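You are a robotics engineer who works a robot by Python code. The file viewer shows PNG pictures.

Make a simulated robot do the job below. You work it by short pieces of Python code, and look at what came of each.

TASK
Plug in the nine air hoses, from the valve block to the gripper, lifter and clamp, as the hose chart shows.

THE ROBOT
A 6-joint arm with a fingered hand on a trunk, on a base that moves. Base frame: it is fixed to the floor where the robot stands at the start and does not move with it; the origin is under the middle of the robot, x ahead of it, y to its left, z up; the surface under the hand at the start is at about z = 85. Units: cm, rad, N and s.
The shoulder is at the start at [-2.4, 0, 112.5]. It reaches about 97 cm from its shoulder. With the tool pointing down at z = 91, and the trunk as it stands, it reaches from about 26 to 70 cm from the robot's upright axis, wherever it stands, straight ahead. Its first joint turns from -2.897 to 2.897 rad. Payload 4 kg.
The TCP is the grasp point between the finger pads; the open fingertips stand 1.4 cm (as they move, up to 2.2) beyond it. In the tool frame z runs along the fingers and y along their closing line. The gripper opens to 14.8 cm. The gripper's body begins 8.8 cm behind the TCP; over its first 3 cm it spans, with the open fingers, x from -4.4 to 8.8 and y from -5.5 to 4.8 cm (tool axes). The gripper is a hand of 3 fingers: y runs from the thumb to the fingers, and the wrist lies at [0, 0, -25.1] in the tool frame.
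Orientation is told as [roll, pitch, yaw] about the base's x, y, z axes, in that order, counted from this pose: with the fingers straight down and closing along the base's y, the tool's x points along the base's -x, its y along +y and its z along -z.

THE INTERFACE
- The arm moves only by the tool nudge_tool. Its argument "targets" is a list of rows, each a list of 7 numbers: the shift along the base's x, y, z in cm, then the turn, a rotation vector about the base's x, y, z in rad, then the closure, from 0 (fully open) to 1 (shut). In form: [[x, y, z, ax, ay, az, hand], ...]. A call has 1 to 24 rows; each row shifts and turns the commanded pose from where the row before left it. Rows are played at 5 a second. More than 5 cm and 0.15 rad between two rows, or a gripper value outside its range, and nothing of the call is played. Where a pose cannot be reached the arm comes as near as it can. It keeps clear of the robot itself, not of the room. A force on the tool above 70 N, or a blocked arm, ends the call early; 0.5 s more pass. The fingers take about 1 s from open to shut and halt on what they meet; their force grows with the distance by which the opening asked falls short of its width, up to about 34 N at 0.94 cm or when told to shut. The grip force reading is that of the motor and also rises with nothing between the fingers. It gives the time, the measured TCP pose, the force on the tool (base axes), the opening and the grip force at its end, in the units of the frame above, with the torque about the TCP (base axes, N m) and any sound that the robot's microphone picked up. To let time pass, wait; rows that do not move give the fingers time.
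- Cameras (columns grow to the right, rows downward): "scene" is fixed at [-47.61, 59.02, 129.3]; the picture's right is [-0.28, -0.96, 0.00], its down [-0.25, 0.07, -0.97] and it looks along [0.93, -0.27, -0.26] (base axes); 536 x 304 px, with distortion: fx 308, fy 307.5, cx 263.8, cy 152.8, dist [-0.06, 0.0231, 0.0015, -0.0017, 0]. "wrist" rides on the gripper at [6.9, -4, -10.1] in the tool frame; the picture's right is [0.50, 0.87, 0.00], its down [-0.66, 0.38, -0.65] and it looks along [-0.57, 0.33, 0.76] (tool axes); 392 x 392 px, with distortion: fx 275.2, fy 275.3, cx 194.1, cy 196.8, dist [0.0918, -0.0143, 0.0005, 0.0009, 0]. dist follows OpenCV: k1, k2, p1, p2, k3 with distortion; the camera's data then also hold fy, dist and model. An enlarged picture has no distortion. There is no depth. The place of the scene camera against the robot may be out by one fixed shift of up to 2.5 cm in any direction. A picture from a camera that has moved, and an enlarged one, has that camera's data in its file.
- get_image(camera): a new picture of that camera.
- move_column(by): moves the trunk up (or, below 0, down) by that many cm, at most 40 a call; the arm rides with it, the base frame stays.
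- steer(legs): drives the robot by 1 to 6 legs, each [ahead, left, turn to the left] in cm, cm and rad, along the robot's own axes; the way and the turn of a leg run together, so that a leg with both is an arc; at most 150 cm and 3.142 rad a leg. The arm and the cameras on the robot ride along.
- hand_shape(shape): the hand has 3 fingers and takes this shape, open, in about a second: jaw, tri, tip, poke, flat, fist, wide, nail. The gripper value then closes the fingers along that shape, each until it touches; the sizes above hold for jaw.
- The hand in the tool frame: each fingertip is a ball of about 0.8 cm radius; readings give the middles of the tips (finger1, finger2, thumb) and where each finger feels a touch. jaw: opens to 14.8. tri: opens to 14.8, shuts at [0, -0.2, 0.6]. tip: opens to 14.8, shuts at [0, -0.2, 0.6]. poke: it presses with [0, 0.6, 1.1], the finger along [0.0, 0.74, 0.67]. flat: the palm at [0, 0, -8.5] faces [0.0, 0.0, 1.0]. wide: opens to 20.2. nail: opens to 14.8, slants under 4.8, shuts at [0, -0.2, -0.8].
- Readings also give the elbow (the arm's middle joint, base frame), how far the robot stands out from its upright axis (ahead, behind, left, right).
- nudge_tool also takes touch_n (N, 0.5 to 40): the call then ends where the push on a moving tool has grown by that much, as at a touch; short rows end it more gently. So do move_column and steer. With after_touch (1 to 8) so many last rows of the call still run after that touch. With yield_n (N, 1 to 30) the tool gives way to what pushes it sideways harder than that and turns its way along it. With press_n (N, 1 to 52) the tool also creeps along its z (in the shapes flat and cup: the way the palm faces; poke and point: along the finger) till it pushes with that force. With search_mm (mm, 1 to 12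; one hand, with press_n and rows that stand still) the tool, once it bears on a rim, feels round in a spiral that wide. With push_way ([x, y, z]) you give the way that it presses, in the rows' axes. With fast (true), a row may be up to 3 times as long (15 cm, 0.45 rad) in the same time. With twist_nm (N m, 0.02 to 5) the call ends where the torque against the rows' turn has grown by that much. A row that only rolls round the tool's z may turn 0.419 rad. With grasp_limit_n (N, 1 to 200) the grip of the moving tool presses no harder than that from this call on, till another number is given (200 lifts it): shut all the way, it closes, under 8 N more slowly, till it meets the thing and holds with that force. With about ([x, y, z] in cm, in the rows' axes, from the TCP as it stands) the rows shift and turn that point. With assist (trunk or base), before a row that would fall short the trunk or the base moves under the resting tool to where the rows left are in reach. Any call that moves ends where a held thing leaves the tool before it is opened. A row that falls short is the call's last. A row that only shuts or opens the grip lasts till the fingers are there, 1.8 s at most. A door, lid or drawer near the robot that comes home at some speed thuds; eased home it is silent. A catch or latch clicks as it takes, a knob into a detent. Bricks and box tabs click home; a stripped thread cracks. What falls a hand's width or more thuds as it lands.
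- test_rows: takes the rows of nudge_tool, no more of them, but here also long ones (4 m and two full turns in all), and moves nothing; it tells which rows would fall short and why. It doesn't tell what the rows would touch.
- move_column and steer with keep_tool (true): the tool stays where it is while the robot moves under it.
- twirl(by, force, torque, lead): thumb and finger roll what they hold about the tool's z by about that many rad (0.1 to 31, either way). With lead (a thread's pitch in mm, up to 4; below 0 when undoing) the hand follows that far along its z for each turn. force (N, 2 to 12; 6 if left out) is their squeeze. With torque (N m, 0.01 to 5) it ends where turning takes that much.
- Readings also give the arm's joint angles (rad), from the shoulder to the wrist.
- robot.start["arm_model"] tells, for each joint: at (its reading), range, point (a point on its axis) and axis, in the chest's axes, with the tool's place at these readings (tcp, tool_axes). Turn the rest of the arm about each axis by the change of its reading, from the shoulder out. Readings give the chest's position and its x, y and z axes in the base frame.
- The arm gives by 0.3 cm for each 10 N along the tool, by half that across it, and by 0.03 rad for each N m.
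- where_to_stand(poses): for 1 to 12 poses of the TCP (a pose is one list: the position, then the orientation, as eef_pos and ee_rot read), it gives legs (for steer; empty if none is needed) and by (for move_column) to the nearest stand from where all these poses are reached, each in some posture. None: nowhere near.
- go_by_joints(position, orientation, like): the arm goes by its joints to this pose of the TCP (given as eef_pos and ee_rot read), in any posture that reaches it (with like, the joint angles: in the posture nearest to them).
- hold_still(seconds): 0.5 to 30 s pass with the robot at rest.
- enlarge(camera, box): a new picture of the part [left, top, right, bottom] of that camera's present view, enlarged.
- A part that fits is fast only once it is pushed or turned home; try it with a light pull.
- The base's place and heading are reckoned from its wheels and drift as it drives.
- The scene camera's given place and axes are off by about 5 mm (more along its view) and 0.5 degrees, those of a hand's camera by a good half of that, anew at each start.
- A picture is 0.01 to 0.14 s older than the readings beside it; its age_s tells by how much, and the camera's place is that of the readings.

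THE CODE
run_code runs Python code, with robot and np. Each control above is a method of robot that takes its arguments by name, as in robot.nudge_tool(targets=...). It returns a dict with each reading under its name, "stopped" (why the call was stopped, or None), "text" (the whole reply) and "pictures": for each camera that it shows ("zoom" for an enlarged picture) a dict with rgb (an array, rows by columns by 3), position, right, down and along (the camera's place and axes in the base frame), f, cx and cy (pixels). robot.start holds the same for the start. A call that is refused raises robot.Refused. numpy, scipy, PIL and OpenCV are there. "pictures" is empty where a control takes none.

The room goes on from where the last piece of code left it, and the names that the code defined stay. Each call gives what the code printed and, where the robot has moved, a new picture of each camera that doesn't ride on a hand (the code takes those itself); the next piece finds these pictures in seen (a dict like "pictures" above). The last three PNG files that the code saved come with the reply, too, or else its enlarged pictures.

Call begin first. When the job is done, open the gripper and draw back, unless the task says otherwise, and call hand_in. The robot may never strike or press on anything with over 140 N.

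Request:
begin()

```text
The code runs in /workdir/runs/start0.
t: 0.0
eef_pos: [22.93, 25.85, 119.06]
ee_rot: [0.0, 0.002, -0.001]
force: [-0.5, 0.6, 0.5]
moment: [0.0, 0.03, 0.03]
gripper_width: 14.75
finger_force: 0.1
shape: jaw
fingertips: [[7.11, 4.15, 0.6], [-7.14, 4.12, 0.56], [0.02, -8.22, 0.61]]
joint angles: [-0.892, -0.138, 0.0, 1.901, -0.106, 1.297, -0.654]
elbow: [1.57, -1.08, 149.72]
trunk travel left (down, up): [-27.5, 4.2]
robot x, y, heading: [-0.12, 0.11, 0.001]
stands out: [31.2, 27.8, 34.2, 26.0]
chest position: [-5.48, 0.02, 112.96]
chest axes: [[0.9912, 0.0, -0.1322], [0.0, 1.0, 0.0], [0.1322, 0.0, 0.9912]]
at 0 s; pictures: scene
```

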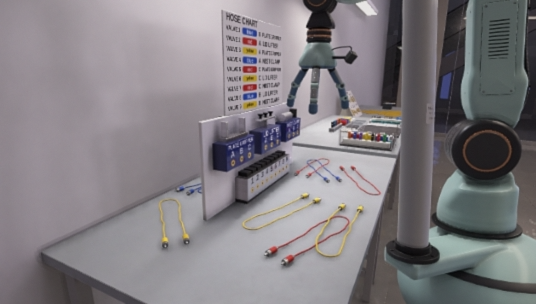

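```python
from PIL import Image
import cv2, json
print(robot.start.keys())
print(robot.start['text'])
print(robot.start['arm_model'])
def sv(p,name):
    Image.fromarray(np.asarray(p['rgb']).astype(np.uint8)).save(name)
r=robot.get_image(camera='wrist'); sv(r['pictures']['wrist'],'w.png')
print({k:v for k,v in r['pictures']['wrist'].items() if k!='rgb'})
r=robot.enlarge(camera='scene',box=[205,0,315,115]); sv(r['pictures']['zoom'],'z1.png')
print({k:v for k,v in r['pictures']['zoom'].items() if k!='rgb'}, r['pictures']['zoom']['rgb'].shape)
r=robot.enlarge(camera='scene',box=[140,100,400,280]); sv(r['pictures']['zoom'],'z2.png')
```

```text
dict_keys(['stopped', 'text', 't', 'eef_pos', 'ee_rot', 'force', 'moment', 'gripper_width', 'finger_force', 'shape', 'fingertips', 'joint angles', 'elbow', 'trunk travel left (down, up)', 'robot x, y, heading', 'stands out', 'chest position', 'chest axes', 'pictures', 'arm_model'])
t: 0.0
eef_pos: [22.93, 25.85, 119.06]
ee_rot: [0.0, 0.002, -0.001]
force: [-0.5, 0.6, 0.5]
moment: [0.0, 0.03, 0.03]
gripper_width: 14.75
finger_force: 0.1
shape: jaw
fingertips: [[7.11, 4.15, 0.6], [-7.14, 4.12, 0.56], [0.02, -8.22, 0.61]]
joint angles: [-0.892, -0.138, 0.0, 1.901, -0.106, 1.297, -0.654]
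elbow: [1.57, -1.08, 149.72]
trunk travel left (down, up): [-27.5, 4.2]
robot x, y, heading: [-0.12, 0.11, 0.001]
stands out: [31.2, 27.8, 34.2, 26.0]
chest position: [-5.48, 0.02, 112.96]
chest axes: [[0.9912, 0.0, -0.1322], [0.0, 1.0, 0.0], [0.1322, 0.0, 0.9912]]
{'at': [-0.89099, -0.13771, 0.0, 1.90066, -0.10716, 1.29643, -0.65485], 'range': [[-2.86234, 2.86234], [-1.46608, 2.05949], [0.0, 0.0], [0.03491, 2.56563], [-2.86234, 2.86234], [-2.00713, 2.00713], [-3.00197, 3.00197]], 'point': [[3.0, 0.0, -16.75], [3.0, 0.0, 0.0], [2.03, -1.2, 11.13], [2.14, -1.07, 37.61], [9.42, 7.94, 39.23], [23.92, 25.88, 34.74], [24.84, 25.88, 27.8]], 'axis': [[0.0, 0.0, -1.0], [-0.7777, 0.6286, 0.0], [0.0, 0.0, 0.0], [-0.7777, 0.6286, 0.0], [0.617, 0.7634, -0.1909], [-0.7861, 0.6091, -0.1049], [0.1323, 0.0, -0.9912]], 'slides': [False, False, False, False, False, False, False], 'tcp': [27.23, 25.88, 9.89], 'tool_axes': [[-0.9912, 0.0001, -0.1323], [0.0001, 1.0, 0.0], [0.1323, 0.0, -0.9912]]}
{'position': array([ 16.06,  21.94, 129.18]), 'right': array([-0.499 ,  0.8666, -0.    ]), 'down': array([0.6559, 0.3777, 0.6536]), 'along': array([ 0.5664,  0.3262, -0.7568]), 'f': 275.2, 'cx': 194.1, 'cy': 196.8, 'fy': 275.3, 'dist': array([ 0.0918, -0.0143,  0.0005,  0.0009,  0.    ]), 'model': 'radial', 'age_s': 0.041}
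{'position': array([-47.61,  59.02, 129.3 ]), 'right': array([-0.284 , -0.9588,  0.    ]), 'down': array([-0.2494,  0.0739, -0.9656]), 'along': array([ 0.9258, -0.2742, -0.2601]), 'f': 799.8, 'cx': 277.5, 'cy': 404.7, 'age_s': 0.085} (306, 536, 3)
at 0 s; pictures: w.png, z1.png, z2.png
```

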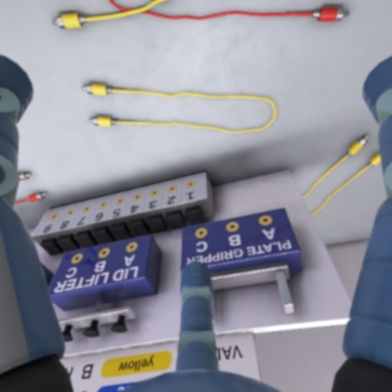

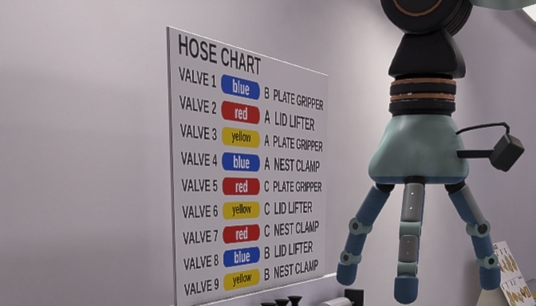

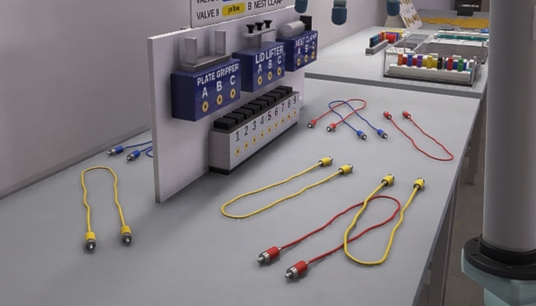

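```python
import time
from scipy.spatial.transform import Rotation as Rot
def ray(p,u,v):
    fx=p['f']; fy=p.get('fy',fx)
    if 'dist' in p and p['dist'] is not None:
        K=np.array([[fx,0,p['cx']],[0,fy,p['cy']],[0,0,1.]])
        x,y=cv2.undistortPoints(np.array([[[u,v]]],float),K,np.array(p['dist'],float))[0,0]
    else:
        x=(u-p['cx'])/fx; y=(v-p['cy'])/fy
    d=np.array(p['along'])+x*np.array(p['right'])+y*np.array(p['down'])
    return np.array(p['position'],float), d/np.linalg.norm(d)
def hit(p,u,v,z=85,ax=2):
    o,d=ray(p,u,v); return o+d*(z-o[ax])/d[ax]
def proj(p,X):
    X=np.atleast_2d(np.array(X,float))-np.array(p['position'])
    c=np.stack([X@p['right'],X@p['down'],X@p['along']],1)
    fx=p['f']; fy=p.get('fy',fx)
    K=np.array([[fx,0,p['cx']],[0,fy,p['cy']],[0,0,1.]])
    dist=np.array(p['dist'],float) if p.get('dist') is not None else np.zeros(5)
    return cv2.projectPoints(c,np.zeros(3),np.zeros(3),K,dist)[0][:,0,:]
def tri(obs):
    A=np.zeros((3,3));b=np.zeros(3)
    for p,u,v in obs:
        o,d=ray(p,u,v); M=np.eye(3)-np.outer(d,d); A+=M;b+=M@o
    X=np.linalg.solve(A,b)
    return X,[np.round(proj(p,X)[0]-[u,v],1) for p,u,v in obs]
np.set_printoptions(precision=2,suppress=True,linewidth=160)
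S=robot.start['pictures']['scene']
print({k:v for k,v in S.items() if k!='rgb'})
for n,(u,v) in dict(panelL=(205,221),tabFL=(43,252),tabR=(358,300),tabRfar=(399,155),y1=(165,243),y2=(186,240),r1=(270,253),r2=(287,261),y3=(305,196),y4=(316,201),y5=(342,206),y6=(361,209),b1=(180,189),b2=(190,190),vb=(247,203),vb2=(289,172),red=(343,167)).items():
    print(n,hit(S,u,v))
r=robot.enlarge(camera='scene',box=[190,100,310,215]); sv(r['pictures']['zoom'],'z1.png')
r=robot.enlarge(camera='scene',box=[280,140,400,210]); sv(r['pictures']['zoom'],'z2.png')
r=robot.enlarge(camera='scene',box=[140,170,240,260]); sv(r['pictures']['zoom'],'z3.png')
```

```text
{'position': array([-47.61,  59.02, 129.3 ]), 'right': array([-0.28, -0.96,  0.  ]), 'down': array([-0.25,  0.07, -0.97]), 'along': array([ 0.93, -0.27, -0.26]), 'f': 308.0, 'cx': 263.8, 'cy': 152.8, 'fy': 307.5, 'dist': array([-0.06,  0.02,  0.  , -0.  ,  0.  ]), 'model': 'radial', 'age_s': 0.085}
panelL [38.64 52.1  85.  ]
tabFL [32.91 93.81 85.  ]
tabR [-4.16 26.42 85.  ]
tabRfar [ 84.84 -57.24  85.  ]
y1 [29.04 63.7  85.  ]
y2 [29.06 58.23 85.  ]
r1 [16.84 38.3  85.  ]
r2 [12.44 35.4  85.  ]
y3 [47.77 15.12 85.  ]
y4 [42.55 13.23 85.  ]
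y5 [36.21  6.61 85.  ]
y6 [32.27  1.76 85.  ]
b1 [67.72 58.58 85.  ]
b2 [65.59 54.92 85.  ]
vb [47.86 36.78 85.  ]
vb2 [75.02 10.89 85.  ]
red [ 74.6  -16.36  85.  ]
at 0 s; pictures: z1.png, z2.png, z3.png
```

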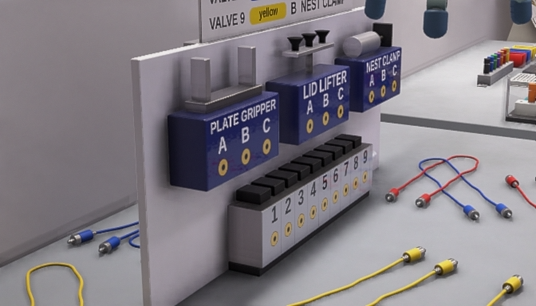

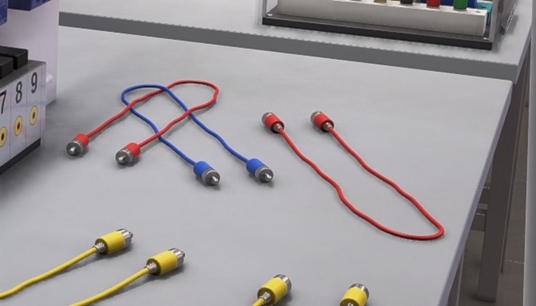

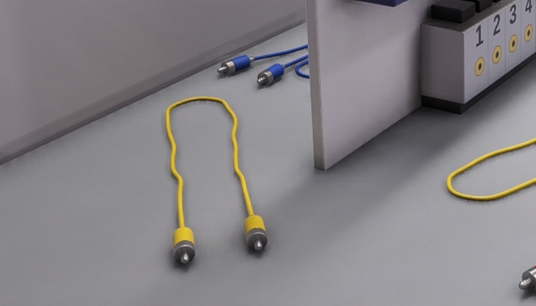

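```python
for sh in ['jaw','tip','nail','tri']:
    r=robot.hand_shape(shape=sh)
    print(sh, r['gripper_width'], r['fingertips'])
    for c in [0.5,0.7,0.8,0.88,0.94,1.0]:
        r=robot.nudge_tool(targets=[[0,0,0,0,0,0,c]]*2)
        print('  ',c,r['gripper_width'],r['finger_force'],r['fingertips'])
        if c==0.88:
            p=robot.get_image(camera='wrist')['pictures']['wrist']
            z=robot.enlarge(camera='scene',box=[270,20,380,130])['pictures']['zoom']
            globals()['im_'+sh]=np.hstack([p['rgb'][:306],z['rgb'][:306,100:440]])
Image.fromarray(np.vstack([np.hstack([im_jaw,im_tip]),np.hstack([im_nail,im_tri])])).save('a.png')
print(r['text'])
```

```text
jaw 14.75 [[7.11, 4.15, 0.6], [-7.14, 4.12, 0.56], [0.02, -8.22, 0.61]]
   0.5 7.31 0.1 [[3.79, 2.22, 0.58], [-3.76, 2.17, 0.58], [-0.03, -4.51, 0.56]]
   0.7 4.33 0.0 [[2.53, 1.53, 0.6], [-2.54, 1.47, 0.63], [0.01, -3.0, 0.62]]
   0.8 2.92 0.0 [[1.85, 1.07, 0.59], [-1.9, 1.07, 0.56], [0.06, -2.17, 0.61]]
   0.88 1.65 0.2 [[1.01, 0.54, 0.43], [-0.95, 0.62, 0.41], [0.01, -1.24, 0.4]]
   0.94 0.83 0.1 [[0.98, 0.6, 0.61], [-0.92, 0.6, 0.61], [-0.03, -1.24, 0.58]]
   1.0 0.02 34.0 [[0.48, 0.25, 0.59], [-0.52, 0.28, 0.57], [-0.01, -0.49, 0.44]]
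tip 13.93 [[6.16, 3.56, 0.99], [-6.19, 3.61, 1.02], [-0.01, -7.74, 0.87]]
   0.5 7.38 0.0 [[3.82, 2.26, 0.56], [-3.85, 2.22, 0.6], [0.04, -4.49, 0.65]]
   0.7 4.39 0.0 [[2.54, 1.33, 0.65], [-2.6, 1.43, 0.66], [-0.04, -2.9, 0.56]]
   0.8 2.84 0.0 [[1.89, 1.1, 0.59], [-1.94, 1.09, 0.61], [-0.02, -2.2, 0.61]]
   0.88 1.88 0.1 [[1.17, 0.71, 0.4], [-1.25, 0.7, 0.39], [0.02, -1.46, 0.45]]
   0.94 0.91 0.0 [[0.95, 0.57, 0.49], [-0.97, 0.51, 0.42], [0.11, -1.18, 0.57]]
   1.0 0.0 34.0 [[0.48, 0.31, 0.53], [-0.43, 0.33, 0.49], [-0.02, -0.54, 0.47]]
nail 13.96 [[6.29, 3.7, 1.05], [-6.53, 3.81, 0.86], [-0.03, -7.82, 0.79]]
   0.5 7.28 0.0 [[3.74, 2.19, 0.56], [-3.81, 2.18, 0.54], [-0.06, -4.5, 0.57]]
   0.7 4.63 0.0 [[2.5, 1.5, -1.03], [-2.49, 1.36, -0.82], [-0.04, -3.03, -0.8]]
   0.8 2.89 0.1 [[2.02, 1.03, -0.89], [-1.89, 1.08, -0.73], [-0.03, -2.15, -0.85]]
   0.88 1.65 0.0 [[1.19, 0.66, -1.04], [-1.22, 0.66, -0.98], [0.02, -1.6, -0.95]]
   0.94 0.88 0.0 [[1.06, 0.59, -0.91], [-0.97, 0.62, -0.87], [0.01, -1.2, -0.76]]
   1.0 0.0 34.8 [[0.46, 0.25, -0.92], [-0.54, 0.37, -0.97], [0.02, -0.55, -0.85]]
tri 14.19 [[6.6, 3.78, 0.84], [-6.62, 3.85, 0.82], [-0.05, -7.81, 0.7]]
   0.5 7.32 0.1 [[3.77, 2.2, 0.53], [-3.91, 2.22, 0.59], [0.01, -4.45, 0.63]]
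   0.7 4.56 0.0 [[2.62, 1.45, 0.48], [-2.63, 1.5, 0.63], [0.01, -2.98, 0.62]]
   0.8 2.97 0.2 [[1.93, 1.08, 0.6], [-1.94, 1.11, 0.57], [0.03, -2.26, 0.65]]
   0.88 1.6 0.1 [[1.29, 0.83, 0.6], [-1.28, 0.76, 0.67], [0.0, -1.72, 0.6]]
   0.94 0.81 0.1 [[0.78, 0.38, 0.48], [-0.8, 0.49, 0.42], [-0.09, -1.16, 0.55]]
   1.0 0.01 33.9 [[0.44, 0.27, 0.65], [-0.56, 0.34, 0.63], [-0.01, -0.51, 0.43]]
t: 35.7
eef_pos: [22.93, 25.85, 119.06]
ee_rot: [0.0, 0.002, -0.001]
force: [0.2, 0.0, 0.2]
mean force: [0.24, -0.1, 0.18]
moment: [0.02, 0.05, 0.01]
gripper_width: 0.01
finger_force: 33.9
shape: tri
fingertips: [[0.44, 0.27, 0.65], [-0.56, 0.34, 0.63], [-0.01, -0.51, 0.43]]
joint angles: [-0.892, -0.138, 0.0, 1.901, -0.106, 1.297, -0.654]
elbow: [1.57, -1.08, 149.72]
joints allow a turn about the tool's z of: [3.665, -2.269]
trunk travel left (down, up): [-27.5, 4.2]
robot x, y, heading: [-0.12, 0.11, 0.001]
stands out: [28.3, 27.8, 34.2, 26.0]
chest position: [-5.48, 0.02, 112.96]
chest axes: [[0.9912, 0.0, -0.1322], [0.0, 1.0, 0.0], [0.1322, 0.0, 0.9912]]
at 36 s; pictures: scene, a.png
```

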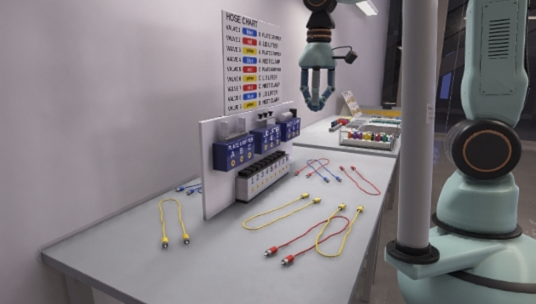

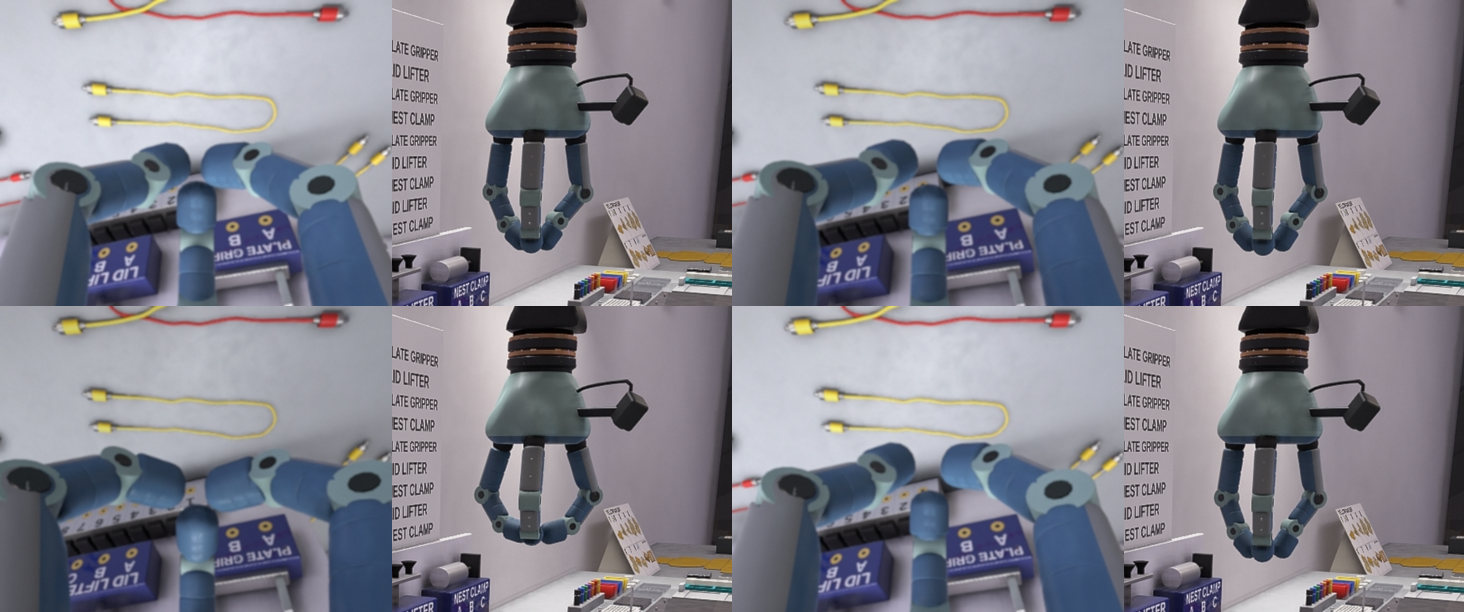

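```python
r=robot.hand_shape(shape='jaw')
def zoom(cam,box,name=None):
    p=robot.enlarge(camera=cam,box=[int(b) for b in box])['pictures']['zoom']
    if name: sv(p,name)
    return p
def wrist(name=None):
    p=robot.get_image(camera='wrist')['pictures']['wrist']
    if name: sv(p,name)
    return p
W0=wrist()
ZS=zoom('scene',[205,110,305,205],'z1.png')
ZW=zoom('wrist',[30,130,310,330],'z2.png')
ZW2=zoom('wrist',[40,150,220,280],'z3.png')
print(ZW['rgb'].shape)
```

```text
(392, 392, 3)
at 37 s; pictures: scene, z1.png, z2.png, z3.png
```

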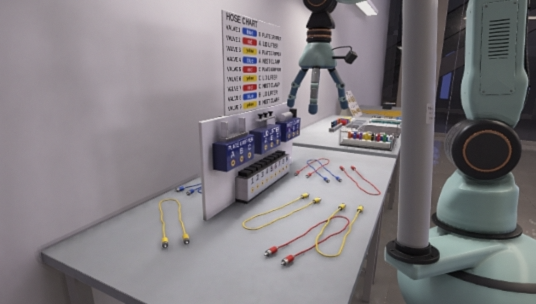

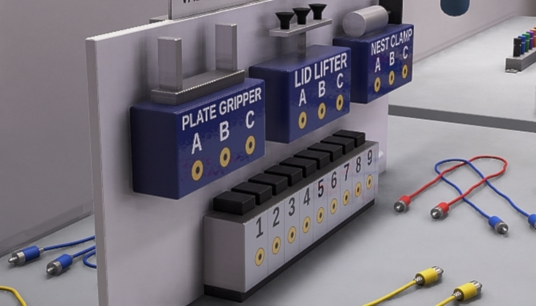

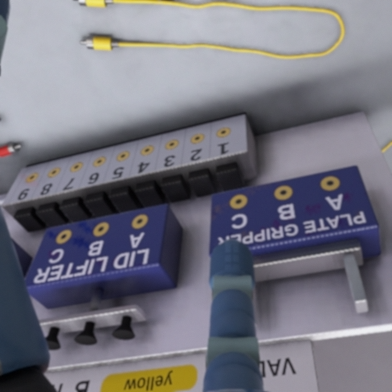

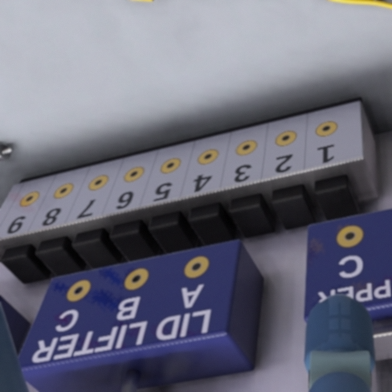

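```python
pts=dict(GA=((197,170),(330,184)),GB=((225,157),(284,193)),GC=((250,145),(238,201)),LA=((302,120),(140,222)),LB=((321,111),(101,229)),LC=((339,103),(64,237)),
V1=((260,257),(223,132)),V2=((276,245),(197,138)),V5=((320,215),(123,156)),V9=((369,183),(32,178)))
P0={}
for k,(a,b) in pts.items():
    X,e=tri([(ZS,*a),(ZW,*b)]);P0[k]=X;print(k,X,e)
d=P0['V9']-P0['V1'];print(np.linalg.norm(d)/8,np.degrees(np.arctan2(d[1],d[0])))
d=P0['LC']-P0['GA'];print(np.linalg.norm(d),np.degrees(np.arctan2(d[1],d[0])))
```

```text
GA [ 34.37  43.54 103.72] [array([2.9, 3.3]), array([1.7, 3.9])]
GB [ 37.35  40.39 103.86] [array([2.5, 2.8]), array([1.4, 3.5])]
GC [ 40.49  37.23 103.89] [array([2.8, 2.9]), array([1.5, 3.8])]
LA [ 47.57  30.01 104.24] [array([1.7, 1.6]), array([0.9, 2.3])]
LB [ 50.49  26.98 104.32] [array([1.7, 1.6]), array([0.9, 2.4])]
LC [ 53.41  24.01 104.42] [array([1.1, 1. ]), array([0.6, 1.5])]
V1 [41.89 36.13 91.99] [array([1.3, 1. ]), array([0.6, 1.3])]
V2 [44.18 33.82 92.15] [array([1.5, 1.1]), array([0.7, 1.5])]
V5 [51.06 26.95 92.44] [array([0.7, 0.5]), array([0.4, 0.7])]
V9 [60.32 17.84 92.61] [array([-0.6, -0.3]), array([-0.3, -0.5])]
3.246620997543784 -44.7862320992892
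27.289193302578017 -45.725980232072644
at 37 s; pictures: none, as the robot has not moved
```

```python
TH=np.radians(-45)
def setT(th):
    global RT,TH
    TH=th; RT=Rot.from_euler('z',th).as_matrix()
setT(TH)
def T2B(p): return RT@np.array(p,float)
def B2T(p): return RT.T@np.array(p,float)
R0=np.diag([-1.,1,-1])
def Rof(r): return Rot.from_euler('xyz',r['ee_rot']).as_matrix()@R0
def eul(R): return Rot.from_matrix(R@R0.T).as_euler('xyz')
HT=Rot.from_euler('z',np.radians(-30)).as_matrix()  # hand frame in tool frame: hx toward camera
ST={'r':r,'g':0.0}
def upd(r):
    ST['r']=r; return r
def cur():
    r=ST['r']; return np.array(r['eef_pos'],float),Rof(r)
def rows_to(p0,Ra,p1,Rb,g,step=4.5,astep=0.135):
    dp=np.array(p1)-p0; rv=Rot.from_matrix(Rb@Ra.T).as_rotvec()
    n=int(max(1,np.ceil(np.linalg.norm(dp)/step),np.ceil(np.linalg.norm(rv)/astep)))
    return [list(dp/n)+list(rv/n)+[g] for _ in range(n)]
def brief(r):
    print('T',B2T(r['eef_pos']),'rot',r['ee_rot'],'F',B2T(r['force']),'w',r['gripper_width'],'ff',r['finger_force'],'stop',r['stopped'],'q',r['joint angles'])
def play(rows,**kw):
    for i in range(0,len(rows),24):
        r=upd(robot.nudge_tool(targets=[[float(x) for x in w] for w in rows[i:i+24]],**kw))
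        if r['stopped']: print('STOPPED',r['stopped']); break
    ST['g']=rows[-1][6]
    return r
def goB(p,R=None,g=None,step=4.5,astep=0.135,**kw):
    p0,Ra=cur()
    if R is None: R=Ra
    if g is None: g=ST['g']
    return play(rows_to(p0,Ra,p,R,g,step,astep),**kw)
def go(pT,R=None,g=None,**kw): return goB(T2B(pT),R,g,**kw)
def ori(az,tilt,spin=0):
    """az: table-frame heading (deg, 0=+u, 90=+v) the fingers lean toward; tilt from straight down; spin 0 => camera on the trailing/lower side; 180 => camera on leading/upper side"""
    a=np.radians(az);t=np.radians(tilt)
    f=np.array([np.cos(a),np.sin(a),0]);up=np.array([0,0,1.])
    hz=np.sin(t)*f-np.cos(t)*up; hx=-np.cos(t)*f-np.sin(t)*up; hy=np.cross(hz,hx)
    H=np.stack([hx,hy,hz],1)@Rot.from_euler('z',np.radians(spin)).as_matrix()
    return RT@H@HT.T
def test(pT,R):
    p0,Ra=cur()
    rows=rows_to(p0,Ra,T2B(pT),R,0,step=20,astep=0.5)
    return robot.test_rows(targets=[[float(x) for x in w] for w in rows])
upd(robot.hold_still(seconds=0.5))
print(eul(ori(75,0,0)), B2T(cur()[0]))
t=test([10,38,112],ori(90,0,0));print(t)
for k,X in P0.items(): print(k,B2T(X))
for n,(u,v) in dict(e1=(43,252),e2=(200,178),e3=(120,216),fl=(130,303),e4=(358,300),e5=(399,155),e6=(293,146)).items(): print(n,B2T(hit(S,u,v)))
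```

```text
[0. 0. 0.] [ -2.06  34.49 119.06]
{'stopped': None, 'text': 'every row is in reach\nfingertips at the last pose, as now bent (base frame): [[26.0, 21.9, 111.5], [39.7, 25.6, 111.5], [36.0, 11.9, 111.5]]', 'every row is in reach': '', 'fingertips at the last pose, as now bent (base frame)': [[26.0, 21.9, 111.5], [39.7, 25.6, 111.5], [36.0, 11.9, 111.5]], 'pictures': {}}
GA [ -6.49  55.09 103.72]
GB [ -2.15  54.97 103.86]
GC [  2.31  54.96 103.89]
LA [ 12.42  54.85 104.24]
LB [ 16.62  54.78 104.32]
LC [ 20.79  54.75 104.42]
V1 [ 4.07 55.17 91.99]
V2 [ 7.32 55.16 92.15]
V5 [17.05 55.16 92.44]
V9 [30.04 55.27 92.61]
e1 [-43.06  89.6   85.  ]
e2 [20.01 90.7  85.  ]
e3 [-20.02  89.81  85.  ]
fl [-44.05  55.2   85.  ]
e4 [-21.62  15.74  85.  ]
e5 [100.47  19.52  85.  ]
e6 [91.41 78.6  85.  ]
at 37 s; pictures: scene
```

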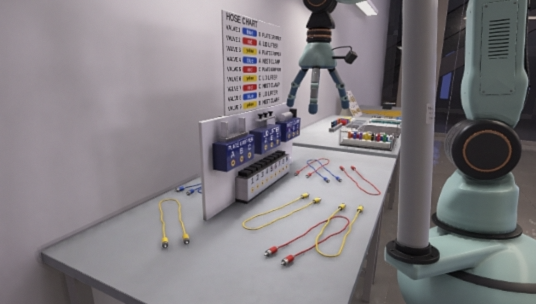

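```python
def spinpath(pT,Rb,sign,g=None):
    # turn about tool z in given sign first portion
    pass
r=go([5,32,122],ori(90,0,0),g=0);brief(r)
print(r['text'])
```

```text
T [  5.08  31.98 122.14] rot [0.003, -0.001, 0.262] F [-0.07  0.64  0.  ] w 14.81 ff 0.1 stop None q [-0.672, -0.218, 0.0, 1.878, -0.082, 1.375, -1.15]
t: 38.4
eef_pos: [26.21, 19.02, 122.14]
ee_rot: [0.003, -0.001, 0.262]
force: [0.4, 0.5, 0.0]
moment: [0.02, 0.03, 0.04]
gripper_width: 14.81
finger_force: 0.1
shape: jaw
fingertips: [[7.15, 4.04, 0.59], [-7.06, 4.17, 0.56], [-0.05, -8.17, 0.59]]
joint angles: [-0.672, -0.218, 0.0, 1.878, -0.082, 1.375, -1.15]
elbow: [-1.26, -2.41, 150.0]
joints allow a turn about the tool's z of: [4.014, -1.745]
trunk travel left (down, up): [-27.5, 4.2]
robot x, y, heading: [-0.12, 0.11, 0.001]
stands out: [33.2, 27.8, 34.2, 26.0]
chest position: [-5.48, 0.02, 112.96]
chest axes: [[0.9912, 0.0, -0.1322], [0.0, 1.0, 0.0], [0.1322, 0.0, 0.9912]]
at 38 s; pictures: scene
```

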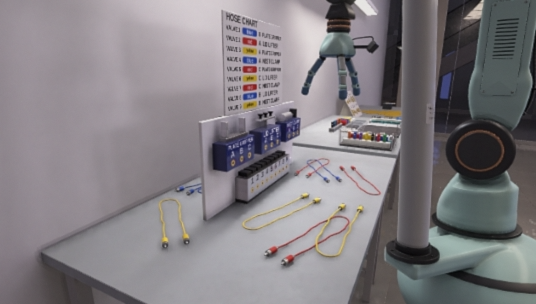

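```python
r=go([5,32,122],ori(90,0,90));brief(r)
r=go([5,34,122],ori(90,0,180));brief(r)
print(test([5,40,122],ori(90,35,180))['text'])
r=go([5,40,122],ori(90,35,180));brief(r)
W1=wrist('w.png'); print(B2T(W1['position']),B2T(W1['along']))
```

```text
T [  4.89  32.07 121.95] rot [-0.002, -0.007, -1.309] F [-0.07 -0.49 -0.1 ] w 14.81 ff 0.1 stop None q [-0.684, -0.209, 0.0, 1.873, -0.091, 1.379, 0.436]
T [  4.94  33.97 121.95] rot [0.002, 0.005, -2.882] F [-0.07  0.21  0.2 ] w 14.81 ff 0.0 stop None q [-0.688, -0.166, 0.0, 1.831, -0.089, 1.37, 2.011]
every row is in reach
fingertips at the last pose, as now bent (base frame): [[39.5, 22.4, 123.9], [27.4, 20.3, 116.8], [29.4, 32.4, 123.9]]
T [  5.    39.99 122.01] rot [-0.34, 0.524, -2.969] F [-0.28  0.14  0.8 ] w 14.81 ff 0.1 stop None q [-0.627, -0.372, 0.0, 2.15, 0.051, 0.651, 1.873]
[  5.08  40.48 134.81] [ 0.   -0.1  -0.99]
at 45 s; pictures: scene, w.png
```

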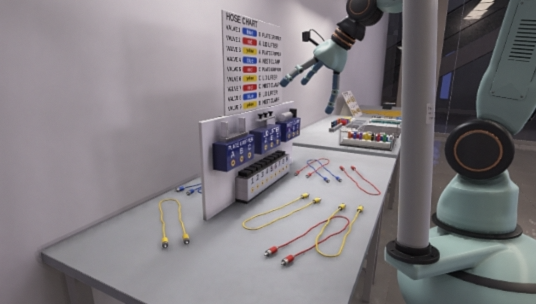

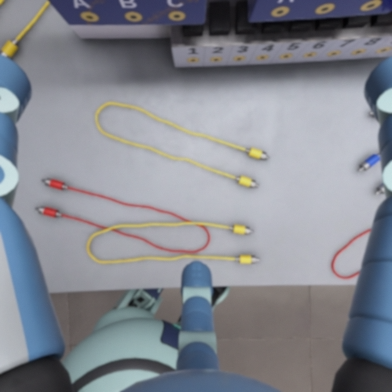

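```python
from PIL import ImageDraw
def rect(p,u0,u1,v0,v1,z=86,s=10,plane='z'):
    us=np.arange(u0,u1,1/s)+0.5/s; vs=np.arange(v1,v0,-1/s)-0.5/s
    U,V=np.meshgrid(us,vs)
    if plane=='z': X=np.stack([U,V,np.full_like(U,z)],-1)
    else: X=np.stack([U,np.full_like(U,z),V],-1)
    X=X.reshape(-1,3)@RT.T-np.array(p['position'])
    c=np.stack([X@p['right'],X@p['down'],X@p['along']],1)
    x=c[:,0]/c[:,2];y=c[:,1]/c[:,2]; bad=(c[:,2]<=0)|(x*x+y*y>1.6)
    if p.get('dist') is not None:
        k1,k2,p1,p2,k3=p['dist']; r2=x*x+y*y; f=1+k1*r2+k2*r2*r2
        x,y=x*f+2*p1*x*y+p2*(r2+2*x*x), y*f+p1*(r2+2*y*y)+2*p2*x*y
    mu=(x*p['f']+p['cx']);mv=(y*p.get('fy',p['f'])+p['cy']); mu[bad]=-10
    mu=mu.reshape(U.shape).astype(np.float32);mv=mv.reshape(U.shape).astype(np.float32)
    im=cv2.remap(np.asarray(p['rgb']).astype(np.uint8),mu,mv,cv2.INTER_CUBIC)
    h,w=p['rgb'].shape[:2]
    m=(mu>=1)&(mu<=w-2)&(mv>=1)&(mv<=h-2)
    return im,m
def grid(im,u0,u1,v0,v1,s,step=5):
    I=Image.fromarray(im).convert('RGB');d=ImageDraw.Draw(I,'RGBA')
    for u in np.arange(np.ceil(u0/step)*step,u1,step):
        x=(u-u0)*s;d.line([(x,0),(x,I.size[1])],fill=(0,255,255,55));d.text((x+2,2),'%g'%u,fill=(0,0,0,255))
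    for v in np.arange(np.ceil(v0/step)*step,v1,step):
        y=(v1-v)*s;d.line([(0,y),(I.size[0],y)],fill=(0,255,255,55));d.text((2,y-11),'%g'%v,fill=(0,0,0,255))
    return I
def quads(n=2):
    w=392/n
    return [zoom('wrist',[max(0,i*w-8),max(0,j*w-8),min(392,(i+1)*w+8),min(392,(j+1)*w+8)]) for i in range(n) for j in range(n)]
def mosaic(ps,u0,u1,v0,v1,z=86,s=10,name='m.png',plane='z',step=5):
    out=None
    for p in ps:
        im,m=rect(p,u0,u1,v0,v1,z,s,plane)
        if out is None: out=np.zeros_like(im)
        out[m]=im[m]
    I=grid(out,u0,u1,v0,v1,s,step)
    if name: I.save(name)
    return I
t0=time.time()
Q1=quads(); print(time.time()-t0)
mosaic(Q1,-35,45,10,75,name='m1.png')
r=go([40,40,122],ori(90,35,180));brief(r)
Q2=quads(); mosaic(Q2,5,85,10,75,name='m2.png')
```

```text
1.9241411685943604
T [ 39.85  40.07 122.35] rot [-0.334, 0.514, -2.968] F [ 0.49 -0.07  0.5 ] w 14.81 ff 0.1 stop None q [0.22, 0.19, 0.0, 1.477, 0.611, 1.072, 0.873]
at 47 s; pictures: scene, m1.png, m2.png
```

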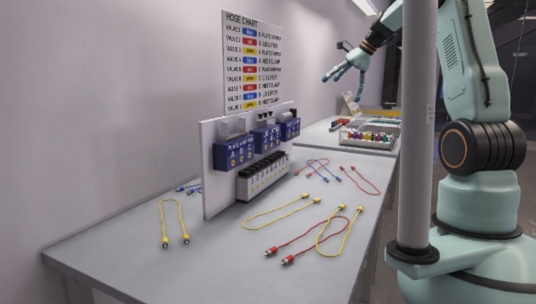

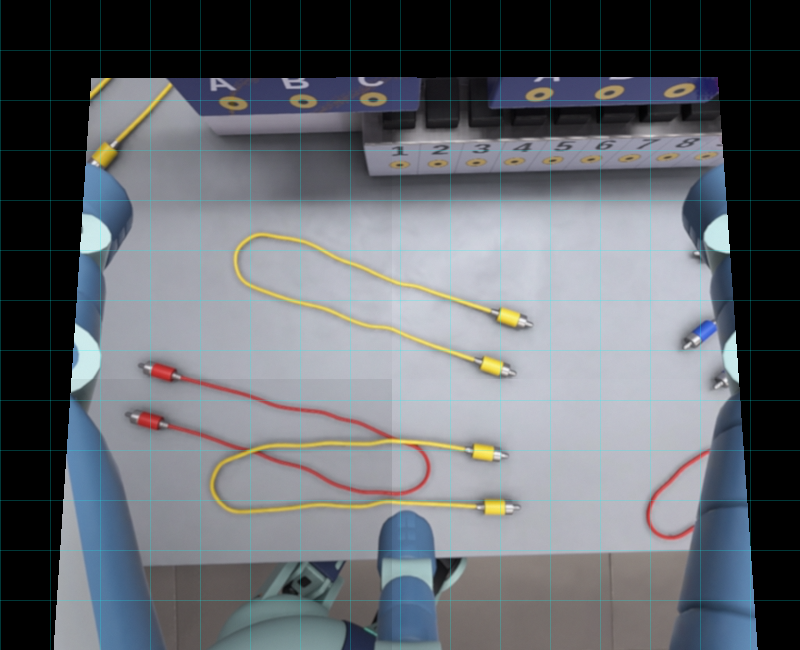

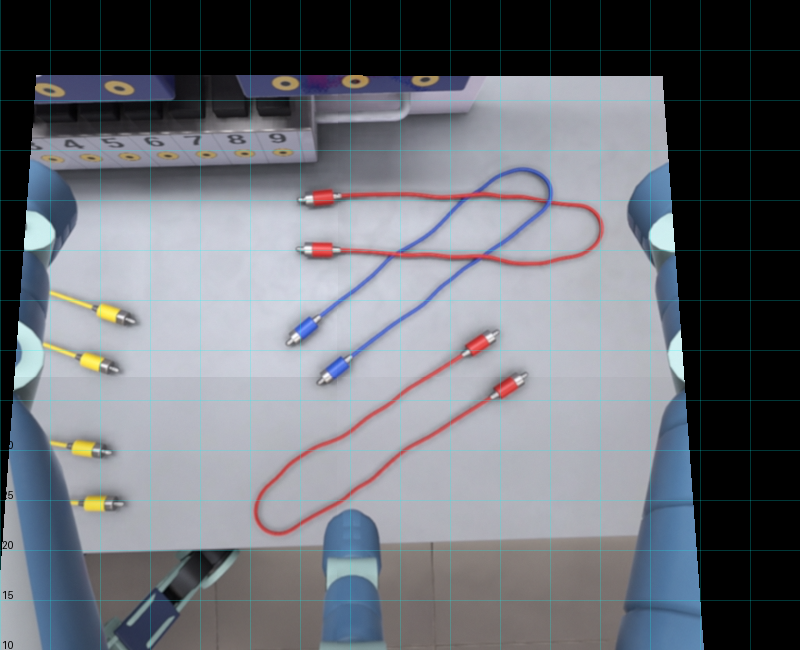

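```python
def hitT(p,u,v,val,ax):
    o,d=ray(p,u,v);o=B2T(o);d=B2T(d); return o+d*(val-o[ax])/d[ax]
for n,(u,v) in dict(cTL=(222,9),cTR=(281,27),cBL=(226,115),pTL=(201,122),pBL=(205,221),pTR=(294,101)).items(): print(n,hitT(S,u,v,64.3,1))
r=go([0,40,122],ori(90,35,180));brief(r)
r=go([-25,45,122],ori(90,35,180));brief(r)
Q3=quads(); mosaic(Q3,-60,20,20,85,name='m1.png')
print(test([-25,65,122],ori(90,45,180))['text'])
```

```text
cTL [  2.9   64.3  146.72]
cTR [ 42.64  64.3  146.29]
cBL [  3.36  64.3  115.71]
pTL [ -8.73  64.3  115.26]
pBL [-9.36 64.3  84.89]
pTR [ 57.5   64.3  115.52]
T [ -0.15  39.87 121.52] rot [-0.336, 0.526, -2.968] F [0.21 1.2  0.2 ] w 14.81 ff 0.0 stop None q [-0.845, -0.374, 0.0, 2.18, -0.195, 0.639, 2.236]
T [-11.76  42.45 121.84] rot [-0.335, 0.522, -2.973] F [0.21 0.49 0.7 ] w 14.81 ff 0.1 stop None q [-1.234, -0.215, 0.0, 2.066, -0.545, 0.738, 2.819]
would fall short: row 1, 2 (row 1: the arm would meet the robot's body; short by 13.0 cm and 0.087 rad; another posture of the arm reaches the last pose; with assist the robot looks for a place from which the rows are in reach)
fingertips at the last pose, as now bent (base frame): [[35.8, 60.7, 124.5], [24.6, 59.6, 115.8], [25.7, 70.7, 124.5]]
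at 51 s; pictures: scene, m1.png
```

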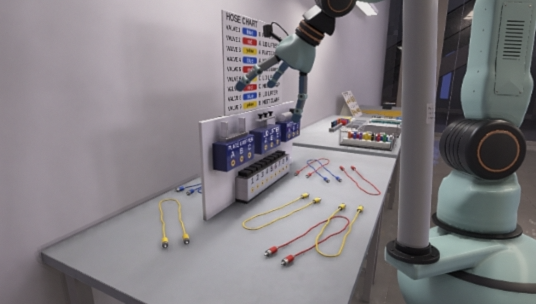

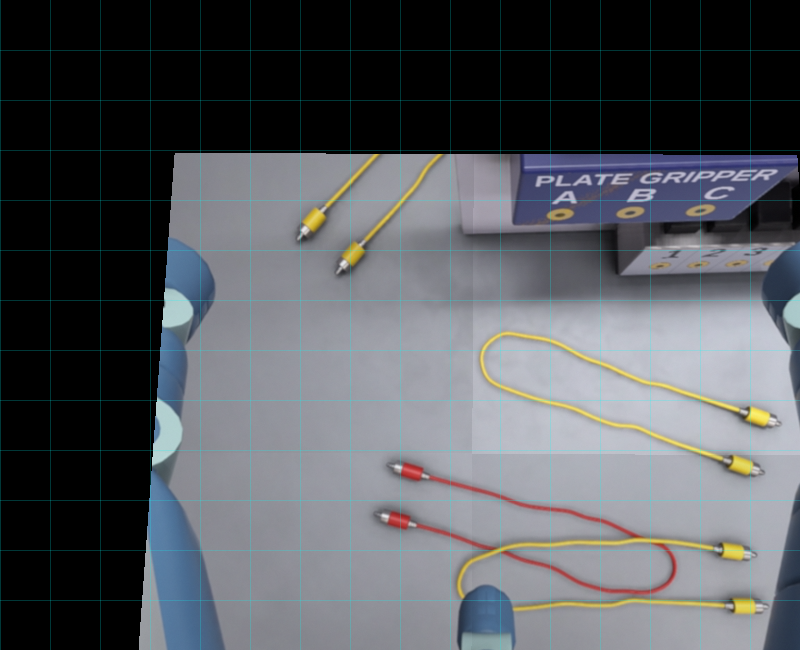

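```python
r=go([10,38,122],ori(80,35,180));brief(r)
r=go([30,30,122],ori(45,35,180));brief(r)
d=T2B([0,-12,0])
r=upd(robot.steer(legs=[[float(d[0]),float(d[1]),0],[0,0,float(np.radians(47))]]));print(r['text'])
```

```text
T [ 10.3   37.95 122.45] rot [-0.346, 0.517, 3.136] F [0.42 0.   0.6 ] w 14.81 ff 0.1 stop None q [-0.497, -0.403, 0.0, 2.161, 0.038, 0.66, 1.934]
T [ 29.87  29.98 121.42] rot [-0.334, 0.513, 2.532] F [ 0.28  0.14 -0.6 ] w 14.81 ff 0.0 stop None q [0.002, -0.325, 0.0, 2.105, 0.009, 0.625, 2.084]
t: 57.4
eef_pos: [20.0, 22.99, 121.39]
ee_rot: [-0.33, 0.517, -2.924]
force: [0.5, -0.2, -0.1]
moment: [0.0, 0.03, -0.01]
gripper_width: 14.81
finger_force: 0.0
shape: jaw
fingertips: [[7.15, 4.04, 0.59], [-7.06, 4.17, 0.56], [-0.05, -8.17, 0.59]]
joint angles: [-0.002, -0.326, 0.0, 2.107, -0.003, 0.623, 2.094]
elbow: [-12.3, -12.55, 149.98]
trunk travel left (down, up): [-27.5, 4.2]
robot x, y, heading: [-8.56, -8.23, 0.828]
stands out: [47.2, 27.8, 34.2, 26.0]
chest position: [-12.11, -12.19, 112.95]
chest axes: [[0.6706, 0.73, -0.1323], [-0.7364, 0.6765, -0.0001], [0.0894, 0.0975, 0.9912]]
at 57 s; pictures: scene
```

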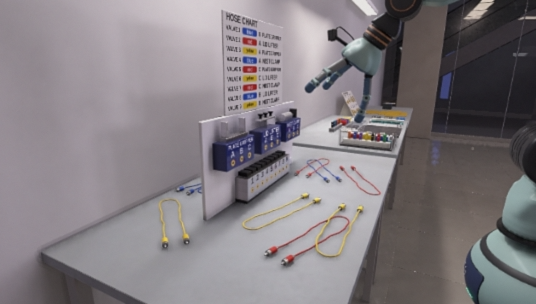

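```python
setT(np.radians(-43))
print(test([-20,68,128],ori(80,65,180))['text'])
r=go([-20,45,128],ori(90,55,180));brief(r)
r=go([-20,68,128],ori(80,65,180));brief(r)
W=wrist('w.png')
Q4=quads(); mosaic(Q4,-45,55,45,105,name='m1.png')
```

```text
would fall short: row 3 (row 3: joint 6 at its end (1 is at the shoulder); short by 13.9 cm and 0.209 rad; another posture of the arm reaches the last pose; with assist the robot looks for a place from which the rows are in reach)
fingertips at the last pose, as now bent (base frame): [[37.9, 59.0, 131.4], [29.5, 61.5, 120.3], [29.3, 70.3, 131.5]]
T [-15.9   42.01 126.72] rot [-0.546, 0.73, -3.048] F [0.21 0.06 0.4 ] w 14.81 ff 0.1 stop None q [-0.426, -0.068, 0.0, 1.831, -0.75, 0.534, 3.005]
T [-16.25  45.38 127.05] rot [-0.565, 0.745, -3.077] F [0.29 0.27 0.5 ] w 14.81 ff 0.1 stop None q [-0.407, 0.01, 0.0, 1.735, -0.759, 0.531, 3.009]
at 59 s; pictures: scene, w.png, m1.png
```

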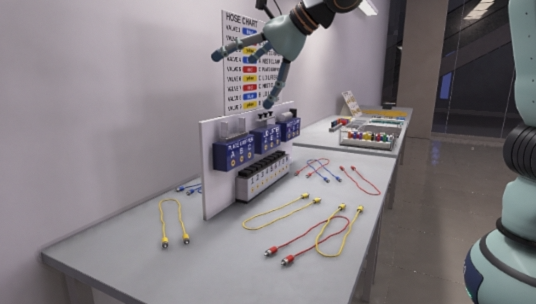

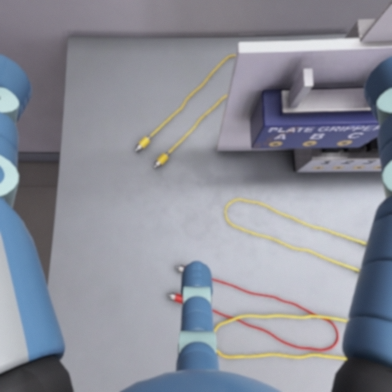

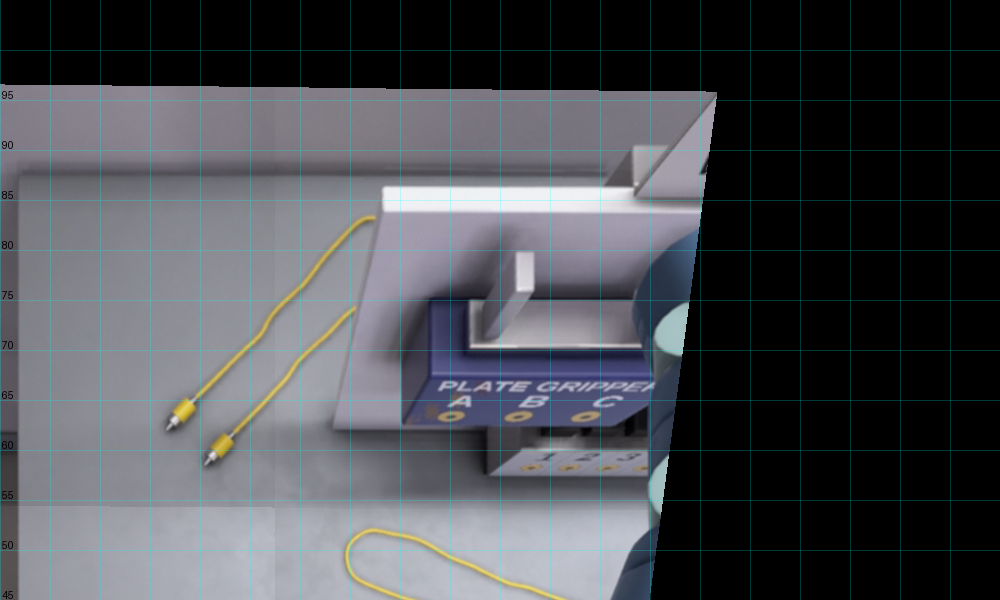

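```python
AM=robot.start['arm_model']
QA=np.array(AM['at']);QR=np.array(AM['range']);QP=np.array(AM['point']);QX=np.array(AM['axis'])
IDX=[0,1,3,4,5,6]
TA=np.array(AM['tool_axes']).T
def chest(r=None):
    r=r or ST['r']; return np.array(r['chest position']),np.array(r['chest axes']).T
def fk(q,ch=None,full=False):
    cp,cR=ch or chest()
    R=np.eye(3);t=np.zeros(3);pts=[];axs=[]
    for i in IDX:
        a=QX[i]/np.linalg.norm(QX[i])
        pts.append(R@QP[i]+t);axs.append(R@a)
        Ri=Rot.from_rotvec(a*(q[i]-QA[i])).as_matrix()
        t=t+R@(QP[i]-Ri@QP[i]);R=R@Ri
    p=cp+cR@(R@np.array(AM['tcp'])+t);Rt=cR@R@TA
    if full: return p,Rt,[cp+cR@x for x in pts],[cR@x for x in axs]
    return p,Rt
def ik(p,R,q0,ch=None,it=60):
    q=np.array(q0,float)
    for k in range(it):
        pp,RR,pts,axs=fk(q,ch,True)
        e=np.r_[(p-pp)/30,Rot.from_matrix(R@RR.T).as_rotvec()]
        if np.linalg.norm(e)<1e-4: break
        J=np.stack([np.r_[np.cross(a,pp-x)/30,a] for a,x in zip(axs,pts)],1)
        dq=J.T@np.linalg.solve(J@J.T+1e-4*np.eye(6),e)
        dq*=min(1,0.3/np.abs(dq).max()); q[IDX]+=dq
    return q,np.linalg.norm(e)
def margin(q): return min(min(q[i]-QR[i,0],QR[i,1]-q[i]) for i in IDX)
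def ikpath(wps,q0=None,ch=None,start=None,verbose=True):
    q=np.array(q0 if q0 is not None else ST['r']['joint angles'],float)
    p0,Ra=start or fk(q,ch); mm=9;me=0;ms=9
    for pT,Rb in wps:
        p1=T2B(pT); n=len(rows_to(p0,Ra,p1,Rb,0,3,0.1)); rv=Rot.from_matrix(Rb@Ra.T).as_rotvec()
        for k in range(1,n+1):
            q,e=ik(p0+(p1-p0)*k/n,Rot.from_rotvec(rv*k/n).as_matrix()@Ra,q,ch)
            mm=min(mm,margin(q));me=max(me,e);ms=min(ms,abs(q[5]))
        p0,Ra=p1,Rb
        if verbose: print('  q',q,'margin %.2f err %.3f minq6 %.2f'%(mm,me,ms),'elbow',B2T(fk(q,ch,True)[2][2]),'wrist',B2T(fk(q,ch,True)[2][4]))
    return q,mm,me,ms
p,R=fk(ST['r']['joint angles']);print(p,cur()[0],eul(R),ST['r']['ee_rot'])
ikpath([([-18,45,128],ori(90,45,90)),([-22,70,128],ori(90,50,90))])
ikpath([([-18,45,128],ori(90,45,90)),([-22,72,128],ori(100,40,90))])
R=ori(100,40,90);print(B2T(R@np.array([6.9,-4,-10.1])),B2T(R@np.array([-.57,.33,.76])))
```

```text
[ 19.1   44.17 127.15] [ 19.06  44.27 127.05] [-0.57  0.74 -3.08] [-0.565, 0.745, -3.077]
  q [-0.44  0.06  0.    1.59 -0.55  0.71  1.24] margin 0.11 err 0.000 minq6 0.53 elbow [ -3.11  -4.01 148.68] wrist [-18.    27.28 145.73]
  q [-0.33  1.05  0.   -0.08 -0.29  1.19  0.81] margin -0.11 err 0.096 minq6 0.53 elbow [-12.05  19.92 123.39] wrist [-20.92  47.61 142.45]
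  q [-0.44  0.06  0.    1.59 -0.55  0.71  1.24] margin 0.11 err 0.000 minq6 0.53 elbow [ -3.11  -4.01 148.68] wrist [-18.    27.28 145.73]
  q [-0.27  0.88  0.    0.25 -0.09  1.18  0.61] margin 0.11 err 0.288 minq6 0.53 elbow [ -9.14  18.33 129.34] wrist [-17.3   48.97 143.6 ]
[-6.73 -7.79  7.73] [ 0.56  0.6  -0.58]
at 59 s; pictures: none, as the robot has not moved
```

```python
r=go([-10,38,128],ori(90,40,150));brief(r)
CH={}
for by in [-5,-5]:
    r=upd(robot.move_column(by=by)); print(r['stopped'],B2T(r['eef_pos']),'chest',B2T(r['chest position']),B2T(r['chest axes'][0]),r['stands out'],r['trunk travel left (down, up)'],r['joint angles'])
```

```text
T [-10.14  37.87 127.89] rot [-0.001, 0.7, -2.315] F [-0.04  0.92 -0.1 ] w 14.81 ff 0.1 stop None q [-0.286, -0.161, 0.0, 1.801, -0.325, 0.716, 2.018]
None [-10.22  37.93 122.95] chest [ -0.64 -18.2  107.76] [-0.01  0.99 -0.17] [57.0, 30.2, 34.2, 26.0] [-22.5, 9.2] [-0.288, -0.168, 0.0, 1.759, -0.33, 0.735, 2.014]
None [-10.12  37.94 118.05] chest [ -0.6  -18.5  103.14] [-0.01  0.98 -0.19] [57.0, 31.3, 34.2, 26.0] [-17.5, 14.2] [-0.291, -0.178, 0.0, 1.752, -0.342, 0.733, 2.021]
at 63 s; pictures: scene
```

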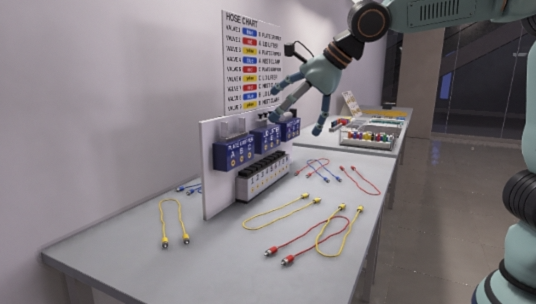

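```python
ikpath([([17,40,112],ori(90,40,180)),([17,40,99],ori(90,40,180))])
r=go([17,40,112],ori(90,40,180));brief(r)
r=go([17,40,99],ori(90,40,180));brief(r)
W=wrist('w.png')
def zat(pT,half=35,cam='wrist',W=None,name=None):
    if cam=='wrist':
        W=W or wrist()
        u,v=proj(W,T2B(pT))[0]
        u=np.clip(u,half,392-half);v=np.clip(v,half,392-half)
    else:
        u,v=proj(S,T2B(pT))[0]
    return zoom(cam,[u-half,v-half,u+half,v+half],name)
Za=zat([17.5,42.5,86],40,W=W); Zb=zat([15.5,37.8,86],40,W=W)
mosaic([Za,Zb],12,21,35,45,z=85.8,s=80,name='m1.png',step=1)
```

```text
q [ 0.49 -0.02  0.    1.76  0.62  0.68  1.26] margin 0.74 err 0.000 minq6 0.61 elbow [  0.76  -5.87 138.92] wrist [ 17.01  23.88 131.2 ]
  q [0.47 0.12 0.   1.98 1.05 0.41 0.78] margin 0.59 err 0.000 minq6 0.41 elbow [  2.92  -1.51 137.32] wrist [ 17.    23.88 118.2 ]
T [ 16.93  40.16 111.69] rot [-0.393, 0.587, -2.966] F [0.09 0.49 0.2 ] w 14.81 ff 0.1 stop None q [0.489, -0.014, 0.0, 1.754, 0.613, 0.674, 1.274]
T [17.09 39.77 99.07] rot [-0.402, 0.596, -2.971] F [ 0.43  0.13 -0.3 ] w 14.81 ff 0.1 stop None q [0.473, 0.108, 0.0, 1.984, 1.058, 0.412, 0.773]
at 66 s; pictures: scene, w.png, m1.png
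```

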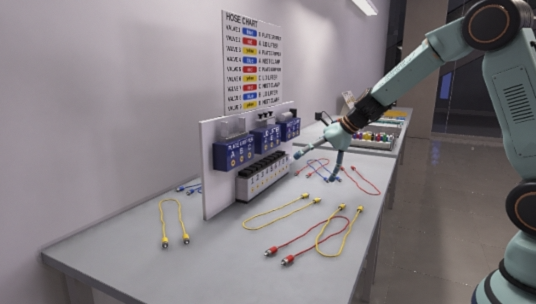

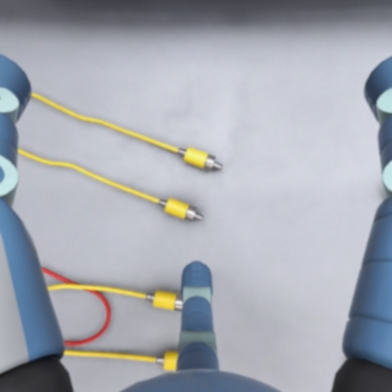

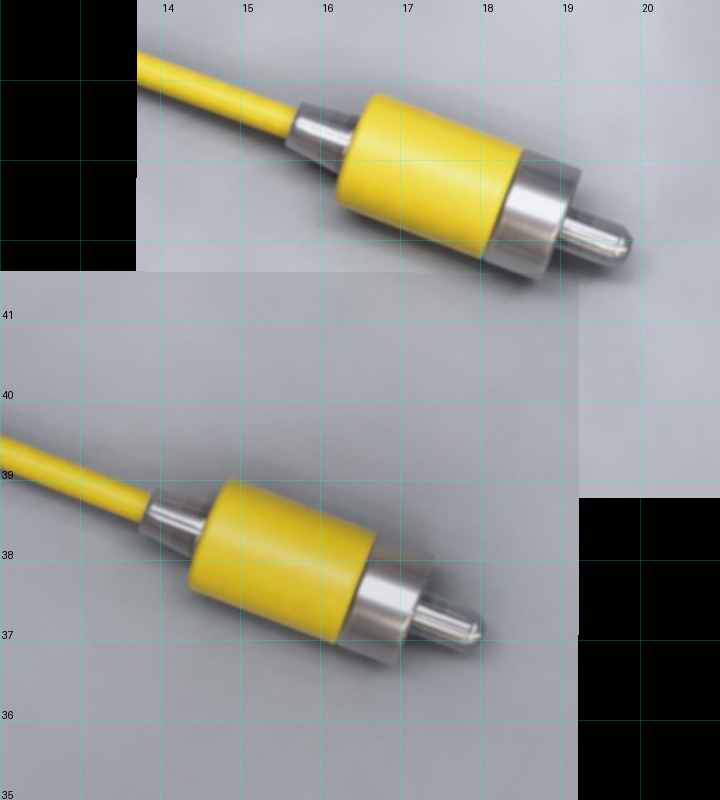

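```python
CAMP=np.array([6.9,-4,-10.1]);CAMA=np.array([-.57,.33,.76])
ikpath([([17,36,112],ori(90,40,180)),([17,38,108],ori(100,80,180))])
r=go([17,36,112],ori(90,40,180));brief(r)
r=go([17,38,108],ori(100,80,180));brief(r)
W=wrist('w.png')
Za=zat([12,55,92],35,W=W,name='z1.png'); Zb=zat([17,55,104],50,W=W,name='z2.png')
```

```text
q [ 0.55 -0.11  0.    1.87  0.68  0.69  1.17] margin 0.59 err 0.000 minq6 0.46 elbow [ -0.82  -8.76 139.59] wrist [ 17.01  19.88 131.2 ]
  q [ 0.69  0.1   0.    2.25  2.13  1.1  -0.44] margin 0.31 err 0.000 minq6 0.46 elbow [  4.15  -2.86 137.67] wrist [ 21.29  13.69 112.35]
T [ 17.52  35.86 112.1 ] rot [-0.394, 0.594, -2.969] F [0.21 0.06 0.2 ] w 14.81 ff 0.1 stop None q [0.559, -0.11, 0.0, 1.868, 0.681, 0.693, 1.169]
T [ 16.61  38.26 108.11] rot [-1.224, 1.017, 2.866] F [ 0.36  0.2  -1.  ] w 14.81 ff 0.0 stop None q [0.679, 0.096, 0.0, 2.253, 2.131, 1.084, -0.429]
at 69 s; pictures: scene, w.png, z1.png, z2.png
```

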